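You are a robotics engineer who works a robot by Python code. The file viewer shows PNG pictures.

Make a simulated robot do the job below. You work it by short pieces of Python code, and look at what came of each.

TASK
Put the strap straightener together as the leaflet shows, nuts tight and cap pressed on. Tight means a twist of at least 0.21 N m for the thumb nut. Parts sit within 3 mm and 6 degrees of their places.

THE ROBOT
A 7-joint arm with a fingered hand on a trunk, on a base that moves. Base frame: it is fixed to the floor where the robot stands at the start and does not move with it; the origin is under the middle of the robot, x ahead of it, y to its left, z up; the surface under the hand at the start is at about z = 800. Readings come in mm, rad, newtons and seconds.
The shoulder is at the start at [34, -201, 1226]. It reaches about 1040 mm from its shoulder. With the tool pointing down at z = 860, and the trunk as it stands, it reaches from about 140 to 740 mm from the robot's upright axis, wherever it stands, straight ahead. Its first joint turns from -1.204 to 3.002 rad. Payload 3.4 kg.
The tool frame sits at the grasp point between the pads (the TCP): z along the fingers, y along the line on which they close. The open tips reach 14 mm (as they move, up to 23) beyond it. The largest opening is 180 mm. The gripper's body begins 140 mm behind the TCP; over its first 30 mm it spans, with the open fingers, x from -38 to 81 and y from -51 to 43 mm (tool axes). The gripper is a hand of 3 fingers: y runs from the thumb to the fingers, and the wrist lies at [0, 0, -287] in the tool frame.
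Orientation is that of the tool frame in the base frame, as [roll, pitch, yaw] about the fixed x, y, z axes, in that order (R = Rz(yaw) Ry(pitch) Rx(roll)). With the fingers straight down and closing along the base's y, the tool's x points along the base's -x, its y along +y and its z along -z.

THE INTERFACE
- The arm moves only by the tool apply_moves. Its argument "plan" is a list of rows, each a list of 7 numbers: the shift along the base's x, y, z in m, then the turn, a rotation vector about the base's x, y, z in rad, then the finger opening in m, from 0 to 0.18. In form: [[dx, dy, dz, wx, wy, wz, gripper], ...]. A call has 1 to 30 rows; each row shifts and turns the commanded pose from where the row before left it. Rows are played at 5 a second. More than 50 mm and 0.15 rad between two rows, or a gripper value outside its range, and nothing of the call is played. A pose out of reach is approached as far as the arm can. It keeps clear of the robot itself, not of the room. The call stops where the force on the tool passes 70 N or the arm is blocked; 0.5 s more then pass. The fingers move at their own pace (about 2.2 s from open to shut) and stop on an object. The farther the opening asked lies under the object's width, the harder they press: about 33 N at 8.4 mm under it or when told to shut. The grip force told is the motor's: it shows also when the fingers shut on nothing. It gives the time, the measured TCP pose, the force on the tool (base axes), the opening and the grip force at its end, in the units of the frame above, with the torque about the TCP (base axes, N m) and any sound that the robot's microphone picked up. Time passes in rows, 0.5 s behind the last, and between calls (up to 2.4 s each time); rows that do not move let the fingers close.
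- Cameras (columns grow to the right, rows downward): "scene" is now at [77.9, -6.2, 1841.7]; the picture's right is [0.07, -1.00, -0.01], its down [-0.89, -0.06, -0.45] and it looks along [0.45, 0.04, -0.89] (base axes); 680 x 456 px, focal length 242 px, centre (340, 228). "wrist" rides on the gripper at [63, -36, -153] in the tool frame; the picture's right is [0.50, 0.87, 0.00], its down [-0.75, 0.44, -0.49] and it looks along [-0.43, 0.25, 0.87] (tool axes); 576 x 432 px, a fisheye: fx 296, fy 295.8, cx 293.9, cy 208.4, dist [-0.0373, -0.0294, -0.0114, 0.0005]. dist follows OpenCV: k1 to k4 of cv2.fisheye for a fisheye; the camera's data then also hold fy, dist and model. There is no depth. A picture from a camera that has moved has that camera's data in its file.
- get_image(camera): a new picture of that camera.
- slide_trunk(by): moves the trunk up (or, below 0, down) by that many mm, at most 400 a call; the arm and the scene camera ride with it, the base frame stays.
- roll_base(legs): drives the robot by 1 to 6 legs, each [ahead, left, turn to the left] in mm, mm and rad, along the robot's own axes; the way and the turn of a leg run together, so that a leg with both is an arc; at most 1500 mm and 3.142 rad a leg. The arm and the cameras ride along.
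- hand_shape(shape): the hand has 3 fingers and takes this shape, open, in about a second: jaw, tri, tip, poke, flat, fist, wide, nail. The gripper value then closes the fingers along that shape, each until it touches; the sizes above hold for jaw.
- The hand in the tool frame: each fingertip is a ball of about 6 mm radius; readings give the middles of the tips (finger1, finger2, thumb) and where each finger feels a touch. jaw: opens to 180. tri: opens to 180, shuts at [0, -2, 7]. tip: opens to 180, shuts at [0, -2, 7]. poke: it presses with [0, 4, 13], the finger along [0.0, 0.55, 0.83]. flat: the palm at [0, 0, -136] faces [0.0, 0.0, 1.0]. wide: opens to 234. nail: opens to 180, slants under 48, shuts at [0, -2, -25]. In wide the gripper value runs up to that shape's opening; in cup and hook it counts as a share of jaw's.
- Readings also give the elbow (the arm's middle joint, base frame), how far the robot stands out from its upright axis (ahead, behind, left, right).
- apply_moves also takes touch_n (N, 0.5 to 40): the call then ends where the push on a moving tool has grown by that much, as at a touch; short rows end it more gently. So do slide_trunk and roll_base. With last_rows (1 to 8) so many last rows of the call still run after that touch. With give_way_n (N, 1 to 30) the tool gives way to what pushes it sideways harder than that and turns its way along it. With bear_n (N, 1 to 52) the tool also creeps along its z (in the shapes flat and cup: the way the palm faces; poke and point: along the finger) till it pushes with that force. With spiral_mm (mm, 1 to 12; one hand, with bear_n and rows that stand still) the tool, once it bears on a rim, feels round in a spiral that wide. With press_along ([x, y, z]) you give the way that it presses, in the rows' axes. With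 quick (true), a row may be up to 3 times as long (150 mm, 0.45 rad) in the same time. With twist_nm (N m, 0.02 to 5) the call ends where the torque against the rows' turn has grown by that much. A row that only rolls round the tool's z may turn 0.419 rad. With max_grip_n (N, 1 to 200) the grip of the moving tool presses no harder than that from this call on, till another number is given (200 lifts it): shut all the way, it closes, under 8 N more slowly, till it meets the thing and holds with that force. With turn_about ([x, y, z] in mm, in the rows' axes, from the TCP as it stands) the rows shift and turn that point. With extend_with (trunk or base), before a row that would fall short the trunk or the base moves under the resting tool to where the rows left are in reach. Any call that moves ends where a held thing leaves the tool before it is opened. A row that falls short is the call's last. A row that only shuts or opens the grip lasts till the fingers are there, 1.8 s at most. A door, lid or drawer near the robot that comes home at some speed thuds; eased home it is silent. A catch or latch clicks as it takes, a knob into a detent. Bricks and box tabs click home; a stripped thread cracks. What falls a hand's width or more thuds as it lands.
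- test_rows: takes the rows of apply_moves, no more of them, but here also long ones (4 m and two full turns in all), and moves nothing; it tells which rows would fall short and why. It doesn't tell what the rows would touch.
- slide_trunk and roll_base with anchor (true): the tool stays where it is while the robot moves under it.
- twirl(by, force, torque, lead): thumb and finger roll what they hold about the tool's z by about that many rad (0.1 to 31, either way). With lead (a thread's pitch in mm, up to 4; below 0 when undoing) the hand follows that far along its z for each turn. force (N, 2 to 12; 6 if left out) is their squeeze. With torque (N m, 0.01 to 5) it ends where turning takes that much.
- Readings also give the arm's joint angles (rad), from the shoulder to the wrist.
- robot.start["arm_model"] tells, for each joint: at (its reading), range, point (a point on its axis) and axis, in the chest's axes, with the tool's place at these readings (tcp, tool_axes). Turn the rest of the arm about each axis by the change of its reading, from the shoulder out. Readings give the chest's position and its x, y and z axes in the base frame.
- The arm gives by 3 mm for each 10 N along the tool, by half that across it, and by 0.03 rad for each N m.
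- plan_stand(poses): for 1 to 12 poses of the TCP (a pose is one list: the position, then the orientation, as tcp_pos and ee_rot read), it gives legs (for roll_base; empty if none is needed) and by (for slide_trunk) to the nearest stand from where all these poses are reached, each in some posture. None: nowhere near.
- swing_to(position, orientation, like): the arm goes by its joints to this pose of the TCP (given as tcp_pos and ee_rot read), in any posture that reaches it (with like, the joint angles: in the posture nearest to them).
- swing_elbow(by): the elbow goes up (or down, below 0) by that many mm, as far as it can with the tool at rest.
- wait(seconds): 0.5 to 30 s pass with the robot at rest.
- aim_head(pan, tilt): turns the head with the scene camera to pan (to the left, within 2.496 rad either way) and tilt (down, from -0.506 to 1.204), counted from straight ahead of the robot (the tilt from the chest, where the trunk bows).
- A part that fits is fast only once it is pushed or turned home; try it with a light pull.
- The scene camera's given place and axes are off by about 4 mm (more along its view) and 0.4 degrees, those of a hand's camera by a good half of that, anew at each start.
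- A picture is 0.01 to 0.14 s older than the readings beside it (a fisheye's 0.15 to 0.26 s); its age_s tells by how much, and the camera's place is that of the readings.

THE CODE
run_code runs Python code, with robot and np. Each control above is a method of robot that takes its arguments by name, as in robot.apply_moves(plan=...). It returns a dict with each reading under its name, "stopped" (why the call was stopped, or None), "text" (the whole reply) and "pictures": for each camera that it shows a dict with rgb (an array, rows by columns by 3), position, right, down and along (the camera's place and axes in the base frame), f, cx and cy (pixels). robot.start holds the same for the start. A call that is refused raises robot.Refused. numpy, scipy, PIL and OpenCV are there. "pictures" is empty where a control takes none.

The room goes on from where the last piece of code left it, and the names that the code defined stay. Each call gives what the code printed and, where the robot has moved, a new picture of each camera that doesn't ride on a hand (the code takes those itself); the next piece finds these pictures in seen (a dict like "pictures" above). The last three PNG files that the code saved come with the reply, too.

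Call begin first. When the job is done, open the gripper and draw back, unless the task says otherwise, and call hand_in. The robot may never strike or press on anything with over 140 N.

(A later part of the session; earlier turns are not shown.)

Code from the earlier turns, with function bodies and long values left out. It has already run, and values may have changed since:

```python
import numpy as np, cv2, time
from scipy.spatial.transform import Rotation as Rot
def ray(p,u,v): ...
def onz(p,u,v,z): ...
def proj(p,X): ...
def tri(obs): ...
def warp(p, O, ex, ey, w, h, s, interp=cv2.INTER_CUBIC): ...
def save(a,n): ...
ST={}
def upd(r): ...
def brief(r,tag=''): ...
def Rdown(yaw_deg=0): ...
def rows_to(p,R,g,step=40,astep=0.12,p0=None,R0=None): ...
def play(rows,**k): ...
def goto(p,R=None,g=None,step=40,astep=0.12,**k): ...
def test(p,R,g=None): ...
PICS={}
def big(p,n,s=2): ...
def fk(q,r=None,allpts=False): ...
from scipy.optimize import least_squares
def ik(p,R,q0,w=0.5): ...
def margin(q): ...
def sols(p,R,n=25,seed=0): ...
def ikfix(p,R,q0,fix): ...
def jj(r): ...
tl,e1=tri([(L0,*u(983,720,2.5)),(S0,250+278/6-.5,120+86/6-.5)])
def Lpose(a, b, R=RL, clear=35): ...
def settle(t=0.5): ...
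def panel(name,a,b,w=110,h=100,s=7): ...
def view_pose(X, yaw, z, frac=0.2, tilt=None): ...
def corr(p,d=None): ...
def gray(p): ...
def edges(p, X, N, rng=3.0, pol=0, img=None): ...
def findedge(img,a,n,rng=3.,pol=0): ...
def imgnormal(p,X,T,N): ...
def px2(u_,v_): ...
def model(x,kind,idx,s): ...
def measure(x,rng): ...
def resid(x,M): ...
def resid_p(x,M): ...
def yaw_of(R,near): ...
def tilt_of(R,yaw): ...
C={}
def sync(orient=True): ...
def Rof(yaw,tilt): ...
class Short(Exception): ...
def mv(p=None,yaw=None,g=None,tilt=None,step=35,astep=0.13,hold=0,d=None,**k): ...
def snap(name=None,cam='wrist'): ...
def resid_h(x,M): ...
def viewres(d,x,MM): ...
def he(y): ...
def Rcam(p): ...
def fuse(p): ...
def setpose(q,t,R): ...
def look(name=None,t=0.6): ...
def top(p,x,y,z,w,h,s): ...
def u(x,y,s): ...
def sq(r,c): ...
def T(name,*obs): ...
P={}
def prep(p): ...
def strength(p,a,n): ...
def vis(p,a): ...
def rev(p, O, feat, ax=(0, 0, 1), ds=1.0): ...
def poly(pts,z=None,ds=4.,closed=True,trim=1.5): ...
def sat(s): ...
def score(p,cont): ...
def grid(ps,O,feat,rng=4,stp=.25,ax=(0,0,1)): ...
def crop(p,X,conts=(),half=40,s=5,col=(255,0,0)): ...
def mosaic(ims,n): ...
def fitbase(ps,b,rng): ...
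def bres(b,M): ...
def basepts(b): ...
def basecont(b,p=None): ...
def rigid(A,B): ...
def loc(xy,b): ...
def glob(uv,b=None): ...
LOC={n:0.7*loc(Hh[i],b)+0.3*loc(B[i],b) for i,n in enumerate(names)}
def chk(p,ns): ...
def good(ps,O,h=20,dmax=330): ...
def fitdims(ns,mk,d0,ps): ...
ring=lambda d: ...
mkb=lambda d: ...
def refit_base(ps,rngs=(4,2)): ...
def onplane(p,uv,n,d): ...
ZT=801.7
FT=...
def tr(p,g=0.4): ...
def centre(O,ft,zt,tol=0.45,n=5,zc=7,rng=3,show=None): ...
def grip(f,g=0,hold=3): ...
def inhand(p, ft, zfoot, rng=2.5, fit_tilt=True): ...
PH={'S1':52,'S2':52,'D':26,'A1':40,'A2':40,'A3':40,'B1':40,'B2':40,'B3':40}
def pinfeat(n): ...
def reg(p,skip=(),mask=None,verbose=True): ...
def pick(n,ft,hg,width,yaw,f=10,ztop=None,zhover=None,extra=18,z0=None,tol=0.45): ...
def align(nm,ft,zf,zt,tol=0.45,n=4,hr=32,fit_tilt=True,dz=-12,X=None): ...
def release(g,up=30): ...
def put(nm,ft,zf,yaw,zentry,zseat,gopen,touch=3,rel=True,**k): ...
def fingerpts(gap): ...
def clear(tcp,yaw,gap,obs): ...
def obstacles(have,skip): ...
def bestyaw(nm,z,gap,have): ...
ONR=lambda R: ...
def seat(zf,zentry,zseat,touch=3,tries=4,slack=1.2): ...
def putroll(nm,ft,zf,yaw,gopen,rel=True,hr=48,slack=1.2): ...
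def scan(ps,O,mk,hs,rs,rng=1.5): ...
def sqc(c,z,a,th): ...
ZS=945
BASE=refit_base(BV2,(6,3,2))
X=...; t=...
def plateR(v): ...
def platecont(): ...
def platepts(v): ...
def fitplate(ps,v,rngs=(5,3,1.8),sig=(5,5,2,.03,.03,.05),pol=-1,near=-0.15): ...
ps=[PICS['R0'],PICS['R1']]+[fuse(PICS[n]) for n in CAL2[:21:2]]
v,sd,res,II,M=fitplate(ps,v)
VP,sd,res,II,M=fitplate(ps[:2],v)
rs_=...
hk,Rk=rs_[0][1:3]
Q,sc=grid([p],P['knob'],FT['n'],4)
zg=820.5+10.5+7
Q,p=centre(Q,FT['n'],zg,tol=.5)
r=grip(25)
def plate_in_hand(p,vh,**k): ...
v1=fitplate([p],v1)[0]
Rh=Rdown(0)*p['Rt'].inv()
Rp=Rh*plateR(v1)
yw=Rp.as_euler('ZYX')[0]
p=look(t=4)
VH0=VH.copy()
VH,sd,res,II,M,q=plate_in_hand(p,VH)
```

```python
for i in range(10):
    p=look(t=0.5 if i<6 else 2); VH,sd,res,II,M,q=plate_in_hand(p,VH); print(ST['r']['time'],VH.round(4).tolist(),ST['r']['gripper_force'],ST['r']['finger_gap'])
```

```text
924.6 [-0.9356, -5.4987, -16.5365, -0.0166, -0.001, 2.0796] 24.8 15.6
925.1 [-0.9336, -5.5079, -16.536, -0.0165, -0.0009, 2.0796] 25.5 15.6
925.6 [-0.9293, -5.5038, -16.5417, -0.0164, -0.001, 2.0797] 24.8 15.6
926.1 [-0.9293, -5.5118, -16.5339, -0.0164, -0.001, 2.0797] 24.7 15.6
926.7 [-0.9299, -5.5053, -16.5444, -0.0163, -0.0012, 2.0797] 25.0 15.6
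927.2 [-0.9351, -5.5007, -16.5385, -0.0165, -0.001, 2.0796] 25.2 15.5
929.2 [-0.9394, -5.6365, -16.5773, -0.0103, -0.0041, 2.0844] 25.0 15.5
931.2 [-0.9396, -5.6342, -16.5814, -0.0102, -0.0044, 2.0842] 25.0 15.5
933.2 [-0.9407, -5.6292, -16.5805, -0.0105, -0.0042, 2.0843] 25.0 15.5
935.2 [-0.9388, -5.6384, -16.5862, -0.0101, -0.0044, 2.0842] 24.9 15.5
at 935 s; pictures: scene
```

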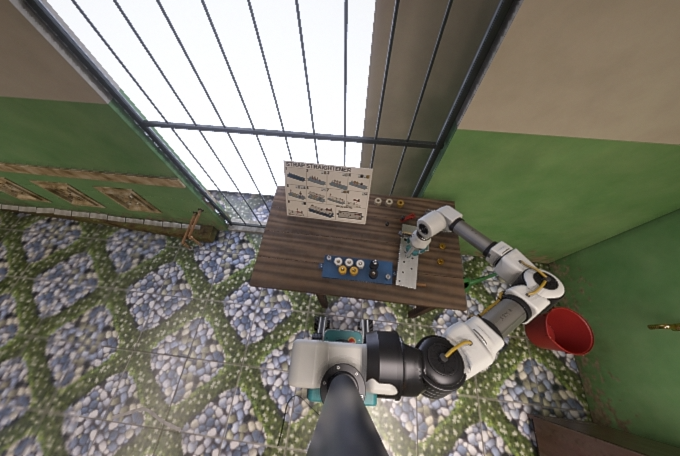

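```python
src=r'''
def plate_in_hand(p,vh,**k):
    q=setpose(prep(p),[0,0,0],Rdown(0))
    return fitplate([q],vh,**k)+(q,)
def plate_world(p,VH):
    Rw=p['Rt']*Rdown(0).inv(); return p['t']+Rw.apply(VH[:3]),Rw*plateR(VH)
def plate_goal(VH,ztop):
    Rg=Rot.from_euler('z',BASE[3]-np.pi/2); Rw=Rg*plateR(VH).inv()
    t=np.array([BASE[0],BASE[1],ztop])-Rw.apply(VH[:3]); Rt=Rw*Rdown(0); yw=yaw_of(Rt,147)
    return t,yw,tilt_of(Rt,yw)
'''
open('h15.py','w').write(src); exec(src)
r=mv([None,None,952],step=10); brief(r)
p=look(); VH,sd,res,II,M,q=plate_in_hand(p,VH,rngs=(8,5,3,1.8)); print('in hand',VH,np.median(abs(res)))
t,yw,tl=plate_goal(VH,935); print(t,yw,tl); assert np.abs(tl).max()<.05
r=mv(t,yw,tilt=tl,step=12,astep=.05); brief(r); jj(r)
p=look(t=1); tr(p); VH,sd,res,II,M,q=plate_in_hand(p,VH,rngs=(8,5,3,1.8)); print('in hand',VH,sd,np.median(abs(res)))
X,Rp=plate_world(p,VH); print(X,Rp.as_euler('xyz'),BASE[3]-np.pi/2)
save(crop(q,[0,0,0],[platepts(VH)[0]],half=280,s=2)[130:900],'a.png')
save(crop(p,p['t'],[basecont(BASE)]+[rev(p,glob(LOC[n]),pinfeat(n)) for n in PH],half=280,s=2)[130:900],'b.png')
```

```text
p [ 590.7 -361.5  952.1] rot [-3.141 -0.005  0.903] F [0.2, 0.2, -4.0] T [-0.06, -0.04, 0.02] gap 15.9 gf 24.9 stop: None
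in hand [ -0.886  -6.034 -16.742  -0.004  -0.011   2.086] 0.20842361608169596
[ 500.186 -116.128  951.756] 147.31361712861994 [-0.009 -0.007  0.   ]
 p [ 500.8 -115.8  951.9] rot [ 3.137 -0.01  -0.571] F [-0.5, -0.3, -4.9] T [-0.04, 0.01, 0.01] gap 15.9 gf 25.0 stop: None
    q [1.391, 0.639, -1.538, 2.007, -1.754, 1.573, 0.36] el [452.8, -462.5, 1246.2] ch [119.1, -62.1, 1310.5]
in hand [ -0.893  -5.961 -16.765  -0.003  -0.01    2.082] [0.049 0.064 0.082 0.001 0.002 0.   ] 0.2046197472886907
[ 504.669 -112.186  935.48 ] [-0.001  0.    -1.631] -1.6259348690714905
at 946 s; pictures: scene, a.png, b.png
```

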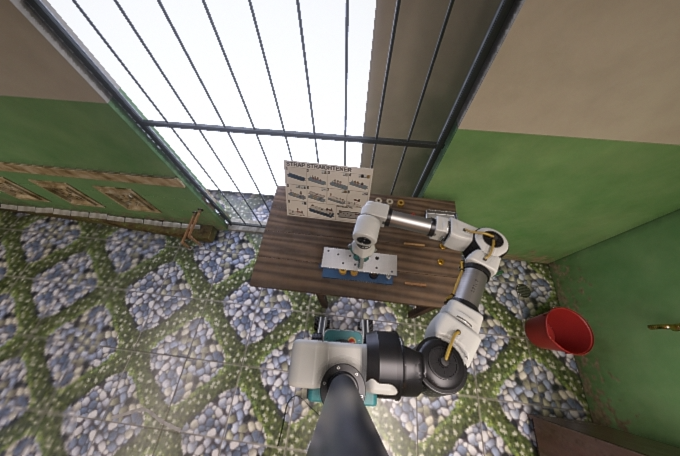

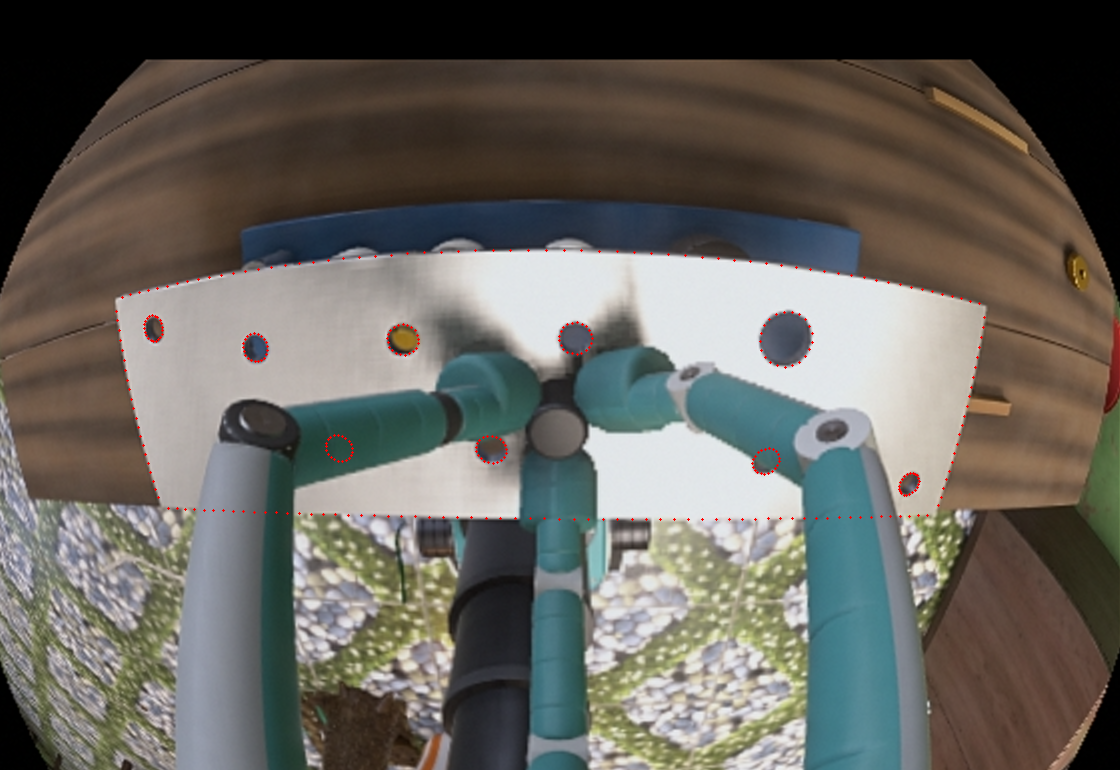

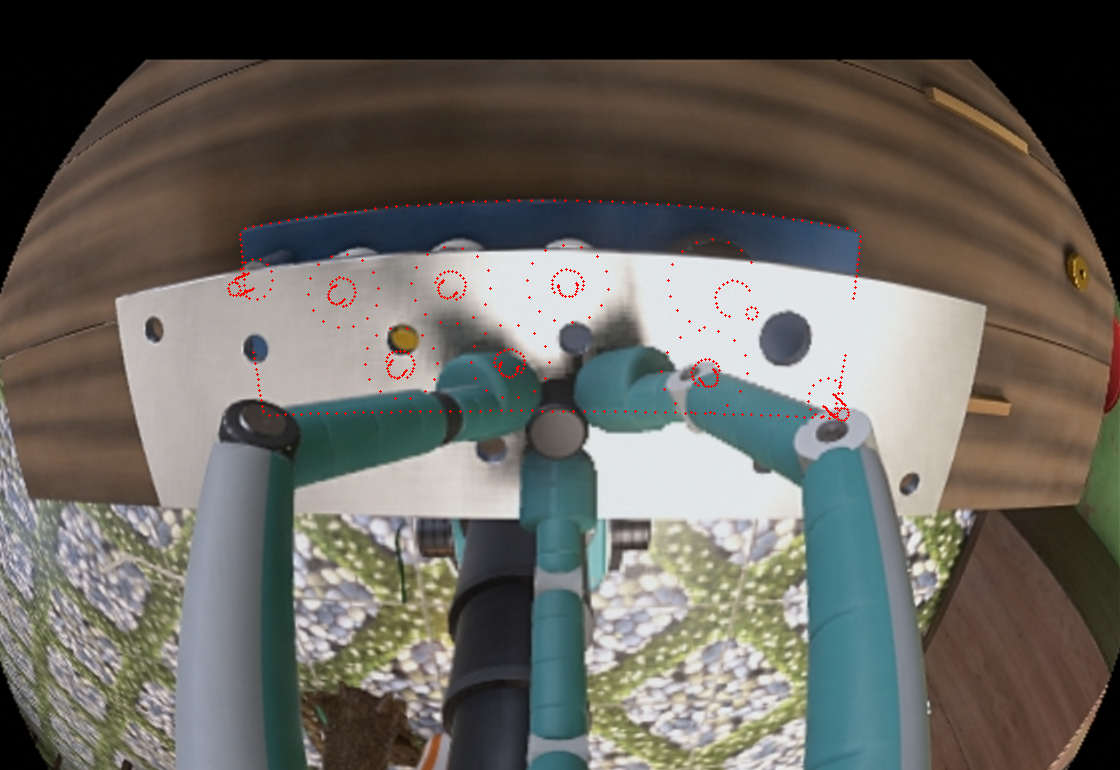

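```python
src=r'''
def reg_plate(p,VH):
    t0=p['t']; R0=p['Rt']
    def pose(d): return setpose(p,t0+d[:3],Rot.from_rotvec(d[3:]/1000)*R0)
    rgb=p['rgb'].astype(float); img=(rgb[...,2]-rgb[...,0])/(rgb.sum(2)+30)*300
    Xp,Rp=plate_world(p,VH); d=np.zeros(6)
    for rng in (3,2):
        q=pose(d); X,T,N=basecont(BASE); v=X-q['position']; nearedge=(v*N).sum(1)<0; X=X.copy(); X[nearedge,2]=ZT+3
        v=X-q['position']; hit=Rp.inv().apply(q['position']+v*((Xp[2]-3-q['position'][2])/v[:,2])[:,None]-Xp)
        a,n=imgnormal(q,X,T,N); e,st,ok=findedge(img,a,n,rng,-1)
        ok&=vis(p,a)&(st>10)&((np.abs(hit[:,1])>48.5)|(np.abs(hit[:,0])>166))
        X,e,n=X[ok],e[ok],n[ok]
        f=lambda d:np.r_[sq(((proj(pose(d),X)-e)*n).sum(1),.4)*.4,d[:2]/.6,d[2]/.5,d[3:]/1.2]
        s=least_squares(f,d); d=s.x
    return pose(d),d,len(X)
def plate_err(t=0.6):
    global VH
    p=look(t=t); VH,sd,res,II,M,q0=plate_in_hand(p,VH,rngs=(6,3,1.8)); q,d,n=reg_plate(p,VH)
    X,Rp=plate_world(q,VH); w=(Rot.from_euler('z',BASE[3]-np.pi/2)*Rp.inv()).as_rotvec(); e=BASE[:2]-X[:2]
    eS=[(glob(LOC[n_])-(X+Rp.apply([*LOC[n_],0])))[:2].round(1).tolist() for n_ in ('S1','S2')]
    print('   top %.1f err'%X[2],e.round(2),'rot(mrad)',(w*1000).round(1),'studs',eS,'reg',d[[0,1,5]].round(2),n,'res %.2f'%np.median(abs(res)),'F',ST['r']['mean force'],'VH',VH[[0,1,2,5]].round(3))
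    return q,X,e,w,np.linalg.norm(eS,axis=1).max()
def plate_align(ztop,tol=.7,n=6):
    for i in range(n):
        q,X,e,w,m=plate_err()
        if m<tol and np.abs(w[:2]).max()<.006: break
        if i<n-1: mv(C['p']+[*(e*.8),(ztop-X[2])*.6 if abs(ztop-X[2])>1 else 0],C['yaw']+np.degrees(w[2])*.8,tilt=C['tilt']+(np.array([w[0],w[1],0])*.7 if np.abs(w[:2]).max()>.004 else 0),astep=.02)
    return q,X,m
def plate_down(dz,touch=4,step=2): return mv(d=[0,0,-dz],tilt=C['tilt'],step=step,touch_n=touch)
'''
open('h16.py','w').write(src); exec(src)
r=plate_down(22,step=4); q,X,m=plate_align(913,tol=1.2); assert m<2.5 and not r['stopped']
r=plate_down(X[2]-887); assert not r['stopped']
q,X,m=plate_align(887,tol=.8); assert m<1.5
r=plate_down(X[2]-879.5); assert not r['stopped']
q,X,m=plate_align(879.5,tol=.7)
save(crop(q,q['t'],[basecont(BASE)]+[rev(q,glob(LOC[n]),pinfeat(n)) for n in ('D',)],half=280,s=2)[130:900],'a.png')
```

```text
top 912.8 err [-0.59  1.56] rot(mrad) [-0.3 -2.4  8.3] studs [[-1.7, 1.9], [0.6, 1.2]] reg [0.55 0.21 0.17] 69 res 0.20 F [0.19, 0.03, -4.56] VH [ -0.893  -5.998 -16.733   2.079]
   top 912.9 err [-0.58  0.2 ] rot(mrad) [ 2.9 -4.4  3.4] studs [[-1.0, 0.3], [-0.1, 0.1]] reg [0.13 0.02 0.07] 69 res 0.18 F [0.26, -0.16, -4.16] VH [ -0.853  -6.114 -16.755   2.075]
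   top 887.2 err [0.08 0.12] rot(mrad) [ 2.8 -4.6  3.6] studs [[-0.4, 0.3], [0.6, -0.0]] reg [-0.13  0.18  0.07] 68 res 0.20 F [-0.13, -0.06, -4.67] VH [ -0.885  -6.118 -16.746   2.075]
   top 879.6 err [-0.09 -0.25] rot(mrad) [ 4.5 -5.2  3.2] studs [[-0.5, -0.1], [0.4, -0.4]] reg [ 0.24 -0.02  0.04] 68 res 0.20 F [-0.09, 0.1, -4.4] VH [ -0.85   -6.18  -16.774   2.075]
at 956 s; pictures: scene, a.png
```

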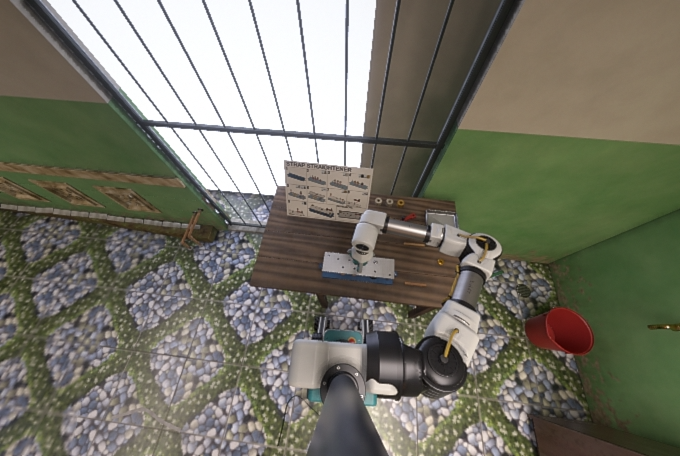

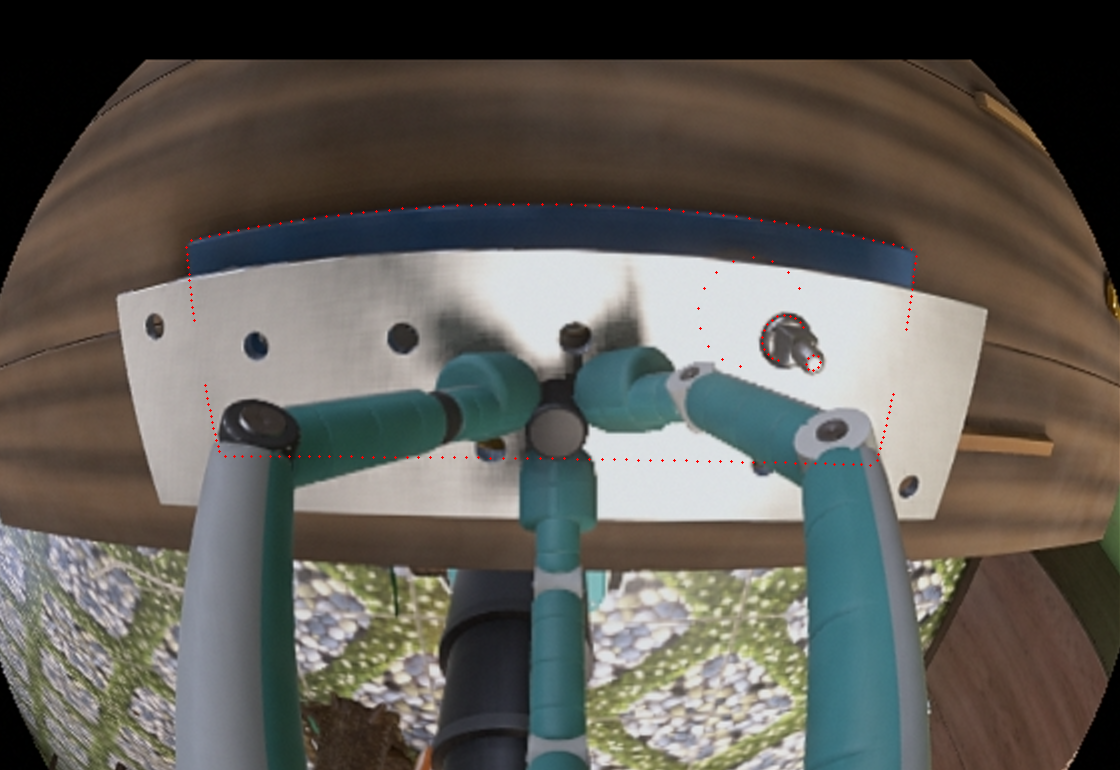

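```python
r=plate_down(6,touch=2.5,step=1); q,X,e,w,m=plate_err()
if not r['stopped'] and np.abs(w[:2]).max()<.012:
    r=plate_down(8,touch=2.5,step=1); q,X,e,w,m=plate_err()
print(ST['r']['ft_torque'])
save(crop(q,q['t'],half=280,s=2)[130:900],'a.png')
```

```text
top 873.9 err [-1.07 -1.05] rot(mrad) [12.3 -2.7  1.1] studs [[-1.2, -1.0], [-0.9, -1.1]] reg [ 1.19 -0.22  0.52] 68 res 0.20 F [-0.23, -0.07, -4.31] VH [ -0.852  -6.213 -16.756   2.077]
[-0.02, 0.03, -0.01]
at 958 s; pictures: scene, a.png
```

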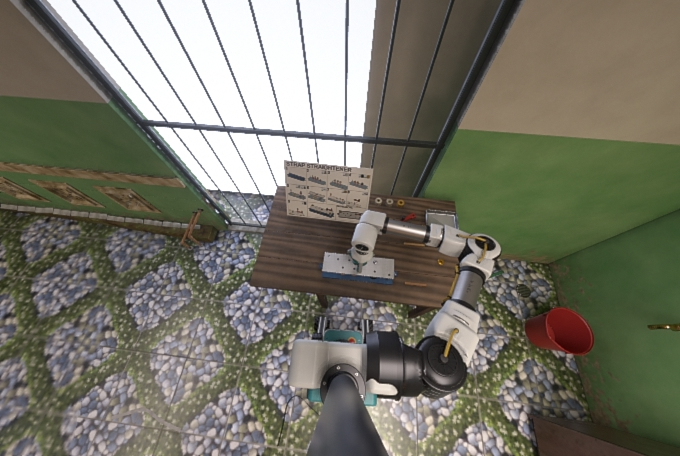

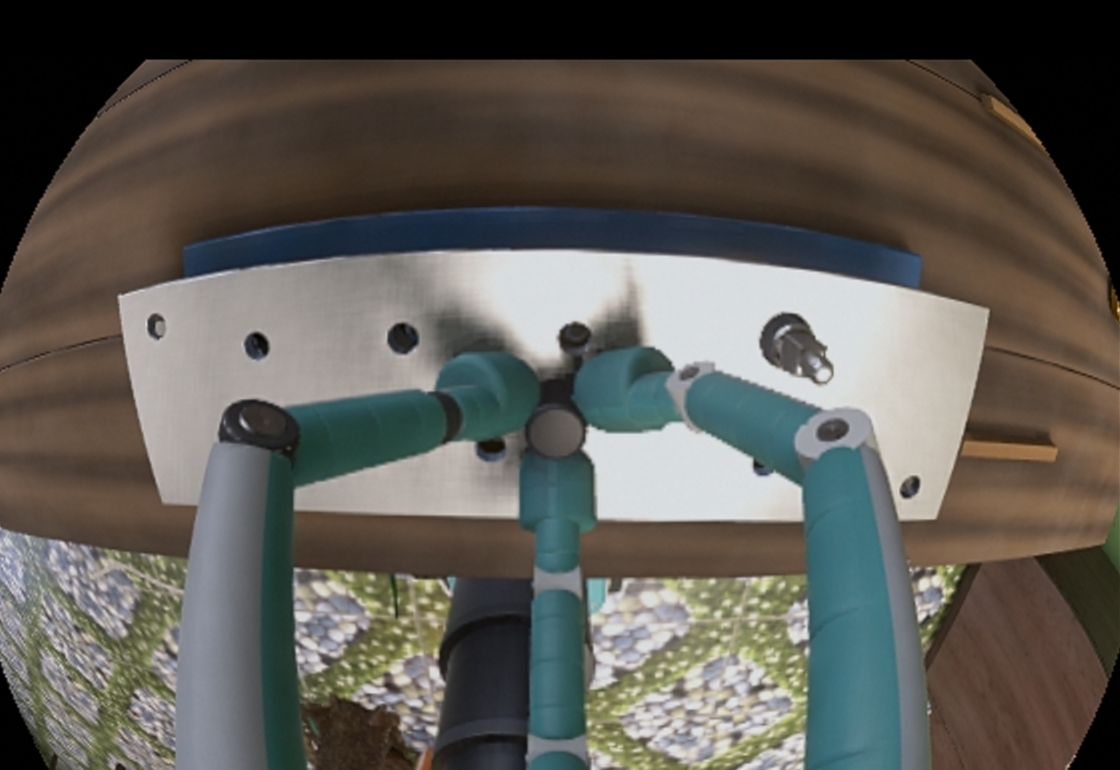

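```python
mv(d=[-.8,-.9,0],tilt=C['tilt']); q,X,e,w,m=plate_err()
if m>.9:
    mv(d=[*(e*.8),0],tilt=C['tilt']); q,X,e,w,m=plate_err()
r=plate_down(3,touch=2.5,step=1); q,X,e,w,m=plate_err(); print(ST['r']['ft_torque'])
Xp,Rp=plate_world(q,VH)
save(mosaic([crop(q,Xp+Rp.apply([*LOC[n],0]),half=25,s=8) for n in ('S1','D','S2')],3),'a.png')
```

```text
top 873.0 err [-0.07  0.38] rot(mrad) [13.7 -2.   7.2] studs [[-1.1, 0.7], [0.9, 0.1]] reg [-0.2   0.06  0.15] 67 res 0.19 F [-0.08, -0.04, -4.06] VH [ -0.865  -6.222 -16.752   2.071]
   top 874.2 err [-0.04  0.19] rot(mrad) [13.5 -1.3  7.7] studs [[-1.1, 0.5], [1.0, -0.1]] reg [1.06 0.2  0.34] 67 res 0.20 F [0.56, 0.03, -4.41] VH [ -0.899  -6.218 -16.749   2.071]
   top 870.2 err [0.47 0.14] rot(mrad) [14.9 -1.5  5.4] studs [[-0.3, 0.4], [1.2, -0.1]] reg [-0.02 -0.01  0.3 ] 67 res 0.19 F [-0.24, -0.23, -4.52] VH [ -0.897  -6.262 -16.709   2.073]
[0.0, 0.02, -0.03]
at 961 s; pictures: scene, a.png
```

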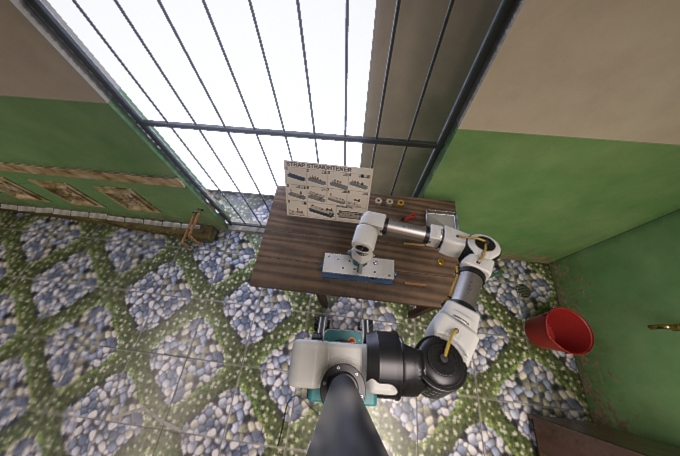

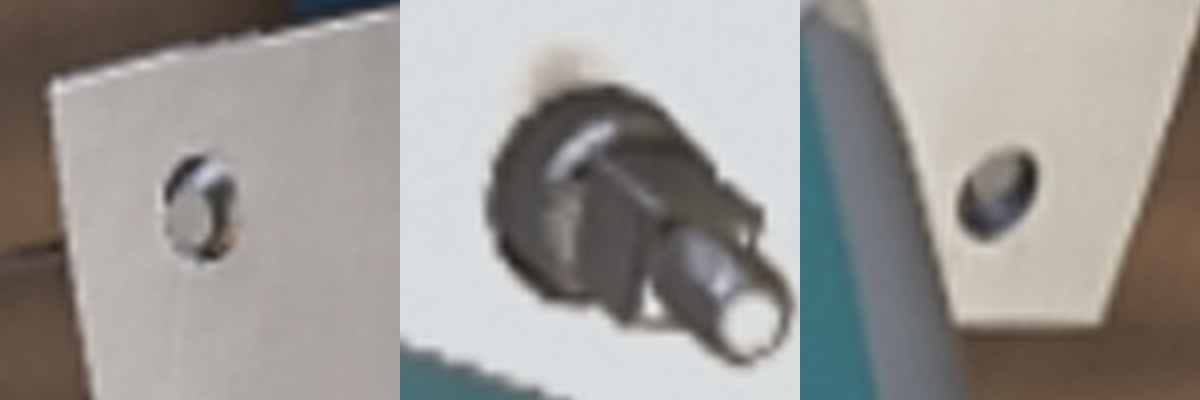

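```python
mv(C['p']+[.3,.1,0],C['yaw']+.22,tilt=C['tilt']+[.011,0,0],astep=.01)
r=plate_down(6,touch=3,step=1); q,X,e,w,m=plate_err()
r=plate_down(14,touch=6,step=1); q,X,e,w,m=plate_err(); print(ST['r']['ft_torque'])
save(crop(q,q['t'],half=280,s=2)[130:900],'a.png')
```

```text
top 865.2 err [ 0.23 -0.57] rot(mrad) [ 15.4 -10.3   4.3] studs [[-0.4, -0.4], [0.8, -0.8]] reg [ 0.27 -0.06  0.32] 67 res 0.19 F [-0.04, -0.11, -4.43] VH [ -0.952  -6.261 -16.957   2.074]
   ! ["stopped in row 13: the force on the tool changed by as much as was asked; the commanded pose now lies on the row's line, as far along as the tool got"]
   top 856.5 err [ 0.76 -0.96] rot(mrad) [-0.3 -3.4  0.2] studs [[0.7, -1.0], [0.8, -1.0]] reg [-0.3   0.01  0.52] 66 res 0.20 F [0.08, 0.19, -2.51] VH [ -1.025  -6.437 -16.814   2.078]
[0.0, -0.01, -0.03]
at 968 s; pictures: scene, a.png
```

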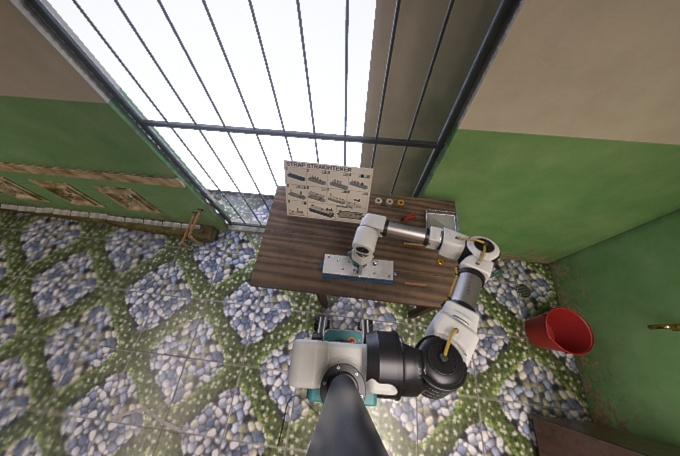

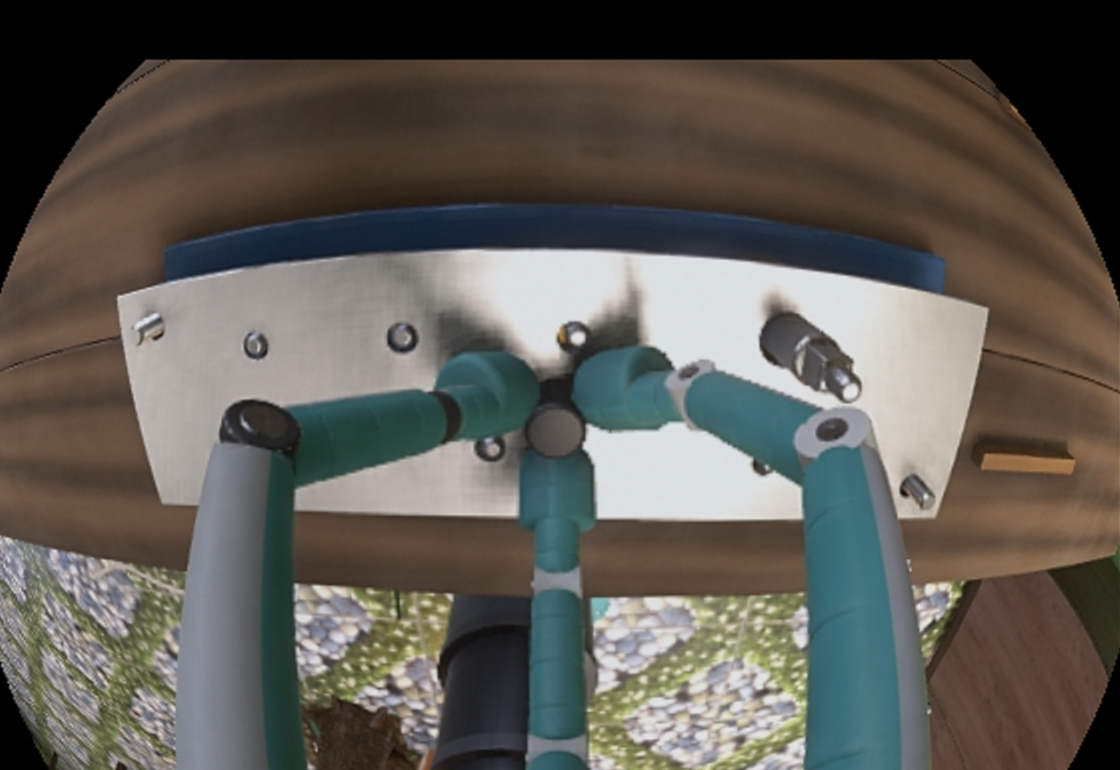

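```python
mv(d=[.5,-.7,0],tilt=C['tilt'])
r=plate_down(6,touch=10,step=1); q,X,e,w,m=plate_err()
mv(g=32,tilt=C['tilt'],hold=1); mv(d=[0,0,24],tilt=C['tilt'],step=6); mv([None,None,ZS],g=32); mv(g=180)
FV=[]
for yaw,X_,fr in ((147,[505,-110,850],.3),(60,[505,-110,850],.3),(-10,[505,-110,850],.3)):
    p_,R_=view_pose(X_,yaw,ZS,fr); mv(p_,yaw); p=look(); tr(p); FV.append(p)
VF,sd,res,II,M=fitplate(FV,[BASE[0],BASE[1],856,0,0,BASE[3]-np.pi/2]); print(VF,BASE[:2],BASE[3]-np.pi/2)
big(FV[2],'a.png',2.5)
```

```text
top 856.5 err [0.41 0.11] rot(mrad) [-0.4 -2.8  2.1] studs [[0.1, 0.2], [0.7, 0.0]] reg [0.46 0.04 0.31] 66 res 0.19 F [-2.5, -0.8, 8.26] VH [ -0.813  -5.985 -15.855   2.074]
[ 503.781 -112.471  856.501    0.      -0.002   -1.628] [ 504.309 -111.688] -1.6259348690714905
at 986 s; pictures: scene, a.png
```

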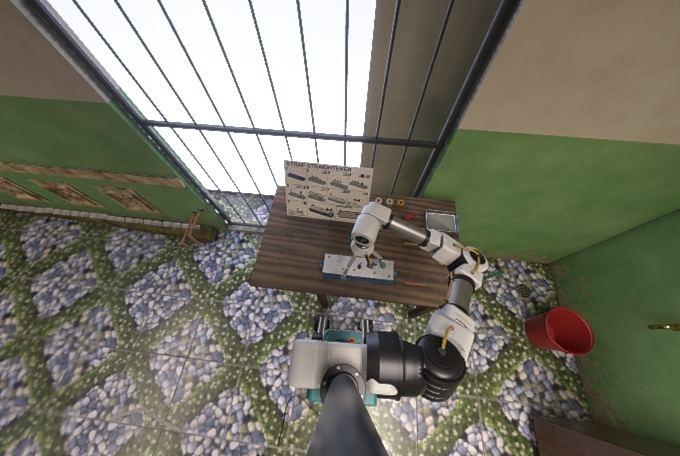

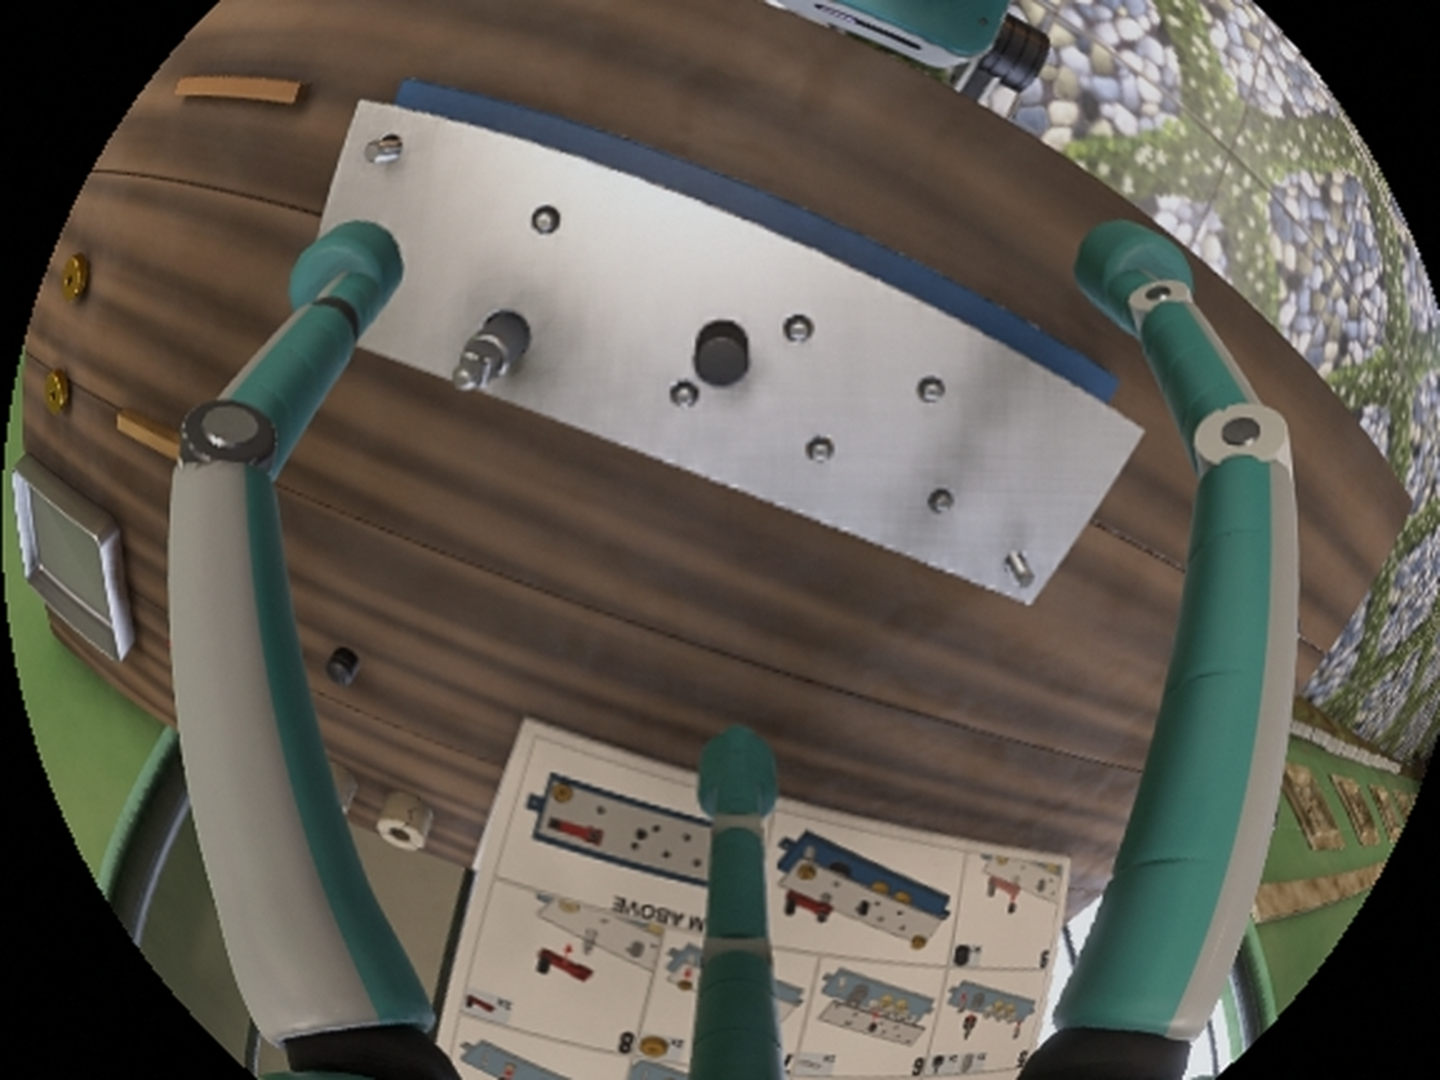

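```python
R2=PICS['R2']; P['n1']=onz(R2,*u(465,274,2),812); P['n2']=onz(R2,*u(680,319,2),812); print(P['n1'],P['n2'])
NV=[PICS['R2'],PICS['R3']]
mv([560,-400,ZS],60)
for yaw,fr in ((60,.6),(140,.6),(0,.6)):
    p_,R_=view_pose([600,-512,810],yaw,870,fr); mv(p_,yaw); p=look(); tr(p); NV.append(p)
jj(ST['r'])
for n in ('n1','n2'):
    O=np.r_[P[n][:2],ZT]
    a=scan(NV,O,lambda h,R:[('c',h,R,'far',48),('c',h,4.0,'all',12)],np.arange(8,15.),[14,14.5,15,15.5],2.5); print(n,a)
    P[n][:2]=a[0][3]
    print('  hole',scan(NV,np.r_[a[0][3],ZT],lambda h,R:[('c',h,R,'all',24)],np.arange(8,15.),[3.5,4,4.5,5]))
    print('  foot',scan(NV[2:],np.r_[a[0][3],ZT],lambda h,R:[('c',h,R,'near',48)],np.arange(-2,5.),[14,14.5,15],.5))
save(mosaic([crop(p,np.r_[P[n][:2],807],half=32,s=6) for n in ('n1','n2') for p in NV[1:]],4),'a.png')
```

```text
[ 647.672 -528.207  812.   ] [ 563.953 -509.23   812.   ]
    q [0.846, 1.421, -1.127, 1.607, -1.691, 1.286, 1.742] el [203.7, -634.1, 1265.5] ch [115.9, -65.7, 1311.9]
n1 [(0.662, 14.0, 14.5, [647.8, -528.83]), (0.651, 14.0, 14.0, [647.79, -528.68]), (0.621, 14.0, 15.0, [647.83, -528.97])]
  hole [(0.83, 14.0, 4.0, [647.78, -528.81]), (0.774, 14.0, 3.5, [647.91, -528.93]), (0.737, 14.0, 4.5, [647.47, -528.94])]
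  foot [(0.389, 4.0, 14.0, [647.8, -529.33]), (0.36, 3.0, 14.0, [647.8, -529.33]), (0.352, 4.0, 14.5, [647.8, -529.33])]
n2 [(0.705, 14.0, 14.5, [565.43, -510.21]), (0.675, 14.0, 14.0, [565.18, -510.2]), (0.671, 14.0, 15.0, [565.42, -510.42])]
  hole [(0.913, 14.0, 4.0, [565.36, -510.09]), (0.847, 14.0, 4.5, [564.94, -510.2]), (0.836, 14.0, 3.5, [565.27, -510.07])]
  foot [(0.494, 4.0, 14.0, [565.43, -510.71]), (0.449, 3.0, 14.0, [565.33, -510.34]), (0.449, 4.0, 14.5, [565.41, -510.28])]
at 1000 s; pictures: scene, a.png
```

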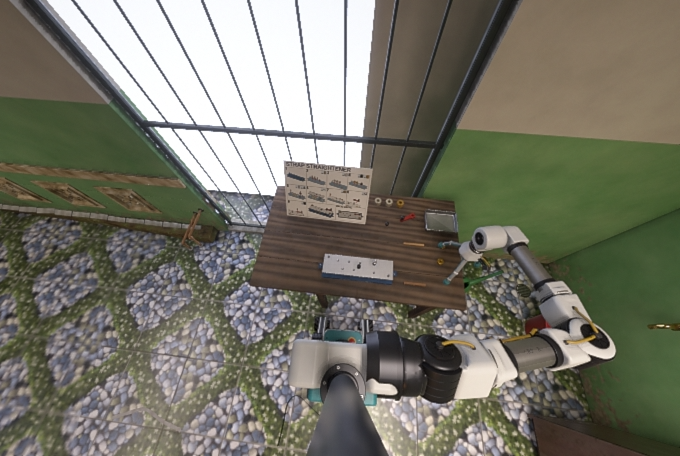

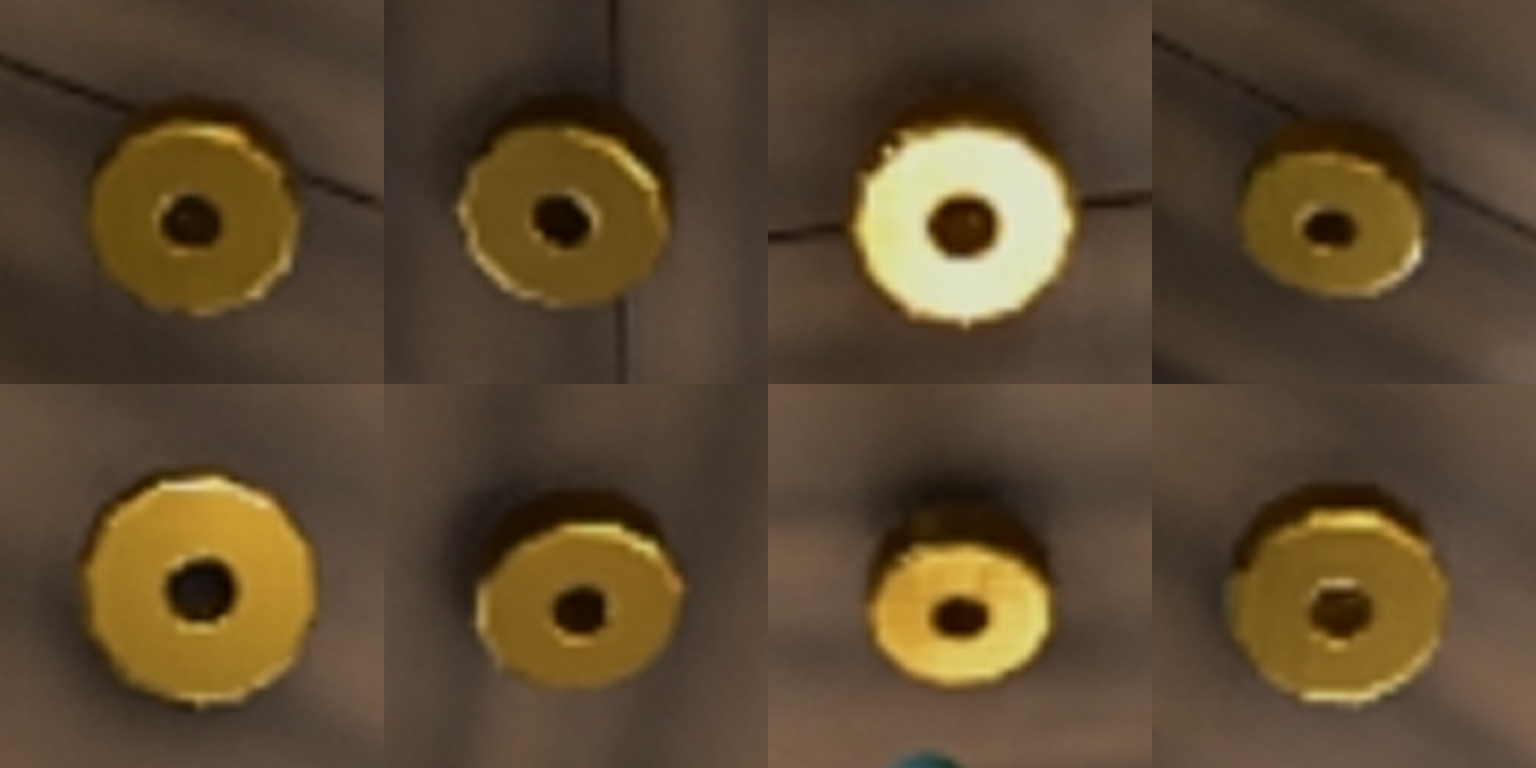

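```python
for n in ('n1','n2'):
    O=np.r_[P[n][:2],ZT]
    a=scan(NV,O,lambda h,R:[('c',h,R,'all',48),('c',h,4.1,'all',24)],np.arange(13,19.,.5),[14,14.5,15],2); print(n,a)
    P[n][:2]=a[0][3]
    print('  foot',scan(NV[2:],np.r_[a[0][3],ZT],lambda h,R:[('c',h,R,'near',48)],np.arange(1,10.),[14.5,15],.5))
hN=a[0][1]
```

```text
n1 [(0.696, 15.0, 14.5, [647.4, -529.36]), (0.685, 14.5, 14.5, [647.55, -529.21]), (0.685, 15.5, 14.5, [647.32, -529.59])]
  foot [(0.41, 6.0, 14.5, [647.4, -529.86]), (0.4, 7.0, 14.5, [646.9, -529.86]), (0.392, 7.0, 15.0, [647.4, -529.86])]
n2 [(0.759, 14.5, 14.5, [565.38, -510.41]), (0.757, 15.0, 14.5, [565.39, -510.67]), (0.756, 14.0, 14.5, [565.36, -510.23])]
  foot [(0.488, 6.0, 14.5, [565.38, -510.91]), (0.482, 5.0, 14.5, [565.43, -510.65]), (0.473, 7.0, 15.0, [565.38, -510.91])]
at 1000 s; pictures: none, as the robot has not moved
```

```python
src=r'''
def reg_top(p,mask=None,verbose=False):
    prep(p); t0=p['t']; R0=p['Rt']
    def pose(d): return setpose(p,t0+d[:3],Rot.from_rotvec(d[3:]/1000)*R0)
    d=np.zeros(6); X0,N,I=platepts(VF)
    for rng in (4,1.8):
        q=pose(d); a,n=imgnormal(q,X0,np.cross(N,[0,0,1]),N); e,st,ok=findedge(gray(p),a,n,rng,-1)
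        w=X0-q['position']; w/=np.linalg.norm(w,axis=1)[:,None]
        ok&=vis(p,a)&(st>12)&((w*N).sum(1)>-.15)&(np.linalg.norm(a-[294,208],axis=1)<265)&~np.isin(I,[0,1,8])
        if mask is not None:
            for c,r in mask: ok&=np.linalg.norm(a-c,axis=1)>r
        X,e,n=X0[ok],e[ok],n[ok]
        f=lambda d:np.r_[sq(((proj(pose(d),X)-e)*n).sum(1),.35)*.5,d[:2]/.9,d[2]/.5,d[3:]/1.2]
        s=least_squares(f,d); d=s.x
    if verbose: print('   reg',d.round(2),'sd',np.sqrt(np.diag(np.linalg.inv(s.jac.T@s.jac)))[:3].round(2),len(X))
    return pose(d)
'''
open('h17.py','w').write(src); exec(src)
mv([None,None,ZS]); mv([560,-400,ZS],60,step=20); jj(ST['r'])
SV={'S1':[],'S2':[]}
for nm,yws in (('S2',(0,70,140,210)),('S1',(210,140,70,0))):
    X=glob(LOC[nm])
    for yaw in yws:
        p_,R_=view_pose([X[0],X[1],865],yaw,925,.25); mv(p_,yaw); p=look(); tr(p); SV[nm].append(p)
jj(ST['r'])
VF,sd,res,II,M=fitplate(FV+SV['S1']+SV['S2'],VF); print(VF,sd)
TOPS={}; ims=[]
for nm in ('S1','S2'):
    qs=[reg_top(p,verbose=True) for p in SV[nm]]; X=glob(LOC[nm])
    a=scan(qs,X,lambda h,R:[('c',h,R,'all',20),('s',h-10,h-2,4.,6)],np.arange(52,57.,.5),[3,3.25,3.5],1.5); print(nm,a,X)
    TOPS[nm]=np.r_[a[0][3],X[2]+a[0][1]]
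    ims+=[crop(q,TOPS[nm],[rev(q,TOPS[nm],[('c',0,3.2,'all',20)])],half=18,s=10) for q in qs]
    SV[nm]=qs
save(mosaic(ims,4),'a.png')
```

```text
q [1.04, 1.22, -1.101, 1.824, -1.756, 1.578, 1.077] el [275.4, -609.3, 1240.3] ch [116.3, -63.7, 1310.8]
    q [1.094, 0.188, -1.197, 1.583, -2.059, 1.822, 2.808] el [477.7, -301.2, 1145.3] ch [118.3, -60.0, 1310.2]
[ 503.838 -112.223  856.536   -0.002   -0.004   -1.629] [0.017 0.026 0.04  0.    0.001 0.   ]
   reg [ 0.37 -1.31 -1.59  0.28 -0.87 -0.34] sd [0.13 0.13 0.25] 230
   reg [-0.29 -0.7  -0.64  0.08 -0.23 -0.75] sd [0.18 0.13 0.27] 156
   reg [-0.14 -0.43  0.44 -0.26  0.18  0.21] sd [0.14 0.13 0.26] 127
   reg [-0.31 -0.87 -0.3  -0.63 -0.04  0.59] sd [0.13 0.13 0.26] 144
S1 [(0.471, 52.0, 3.5, [541.66, 24.54]), (0.47, 55.5, 3.5, [541.71, 25.09]), (0.469, 52.0, 3.25, [541.66, 24.54])] [542.156  26.036 815.703]
   reg [ 0.12  0.68 -0.69 -0.54  0.54  0.97] sd [0.14 0.14 0.25] 200
   reg [-0.15  1.38 -0.11 -0.37  0.12  1.72] sd [0.12 0.13 0.24] 235
   reg [ 0.01  0.77  0.27 -0.15 -0.26 -0.21] sd [0.13 0.15 0.24] 183
   reg [ 0.8  -0.14  0.   -0.09 -0.22  0.15] sd [0.13 0.16 0.29] 89
S2 [(0.526, 52.0, 3.5, [465.34, -250.35]), (0.524, 54.5, 3.0, [467.01, -249.7]), (0.524, 55.0, 3.0, [467.01, -249.68])] [ 466.478 -249.111  815.703]
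at 1029 s; pictures: scene, a.png
```

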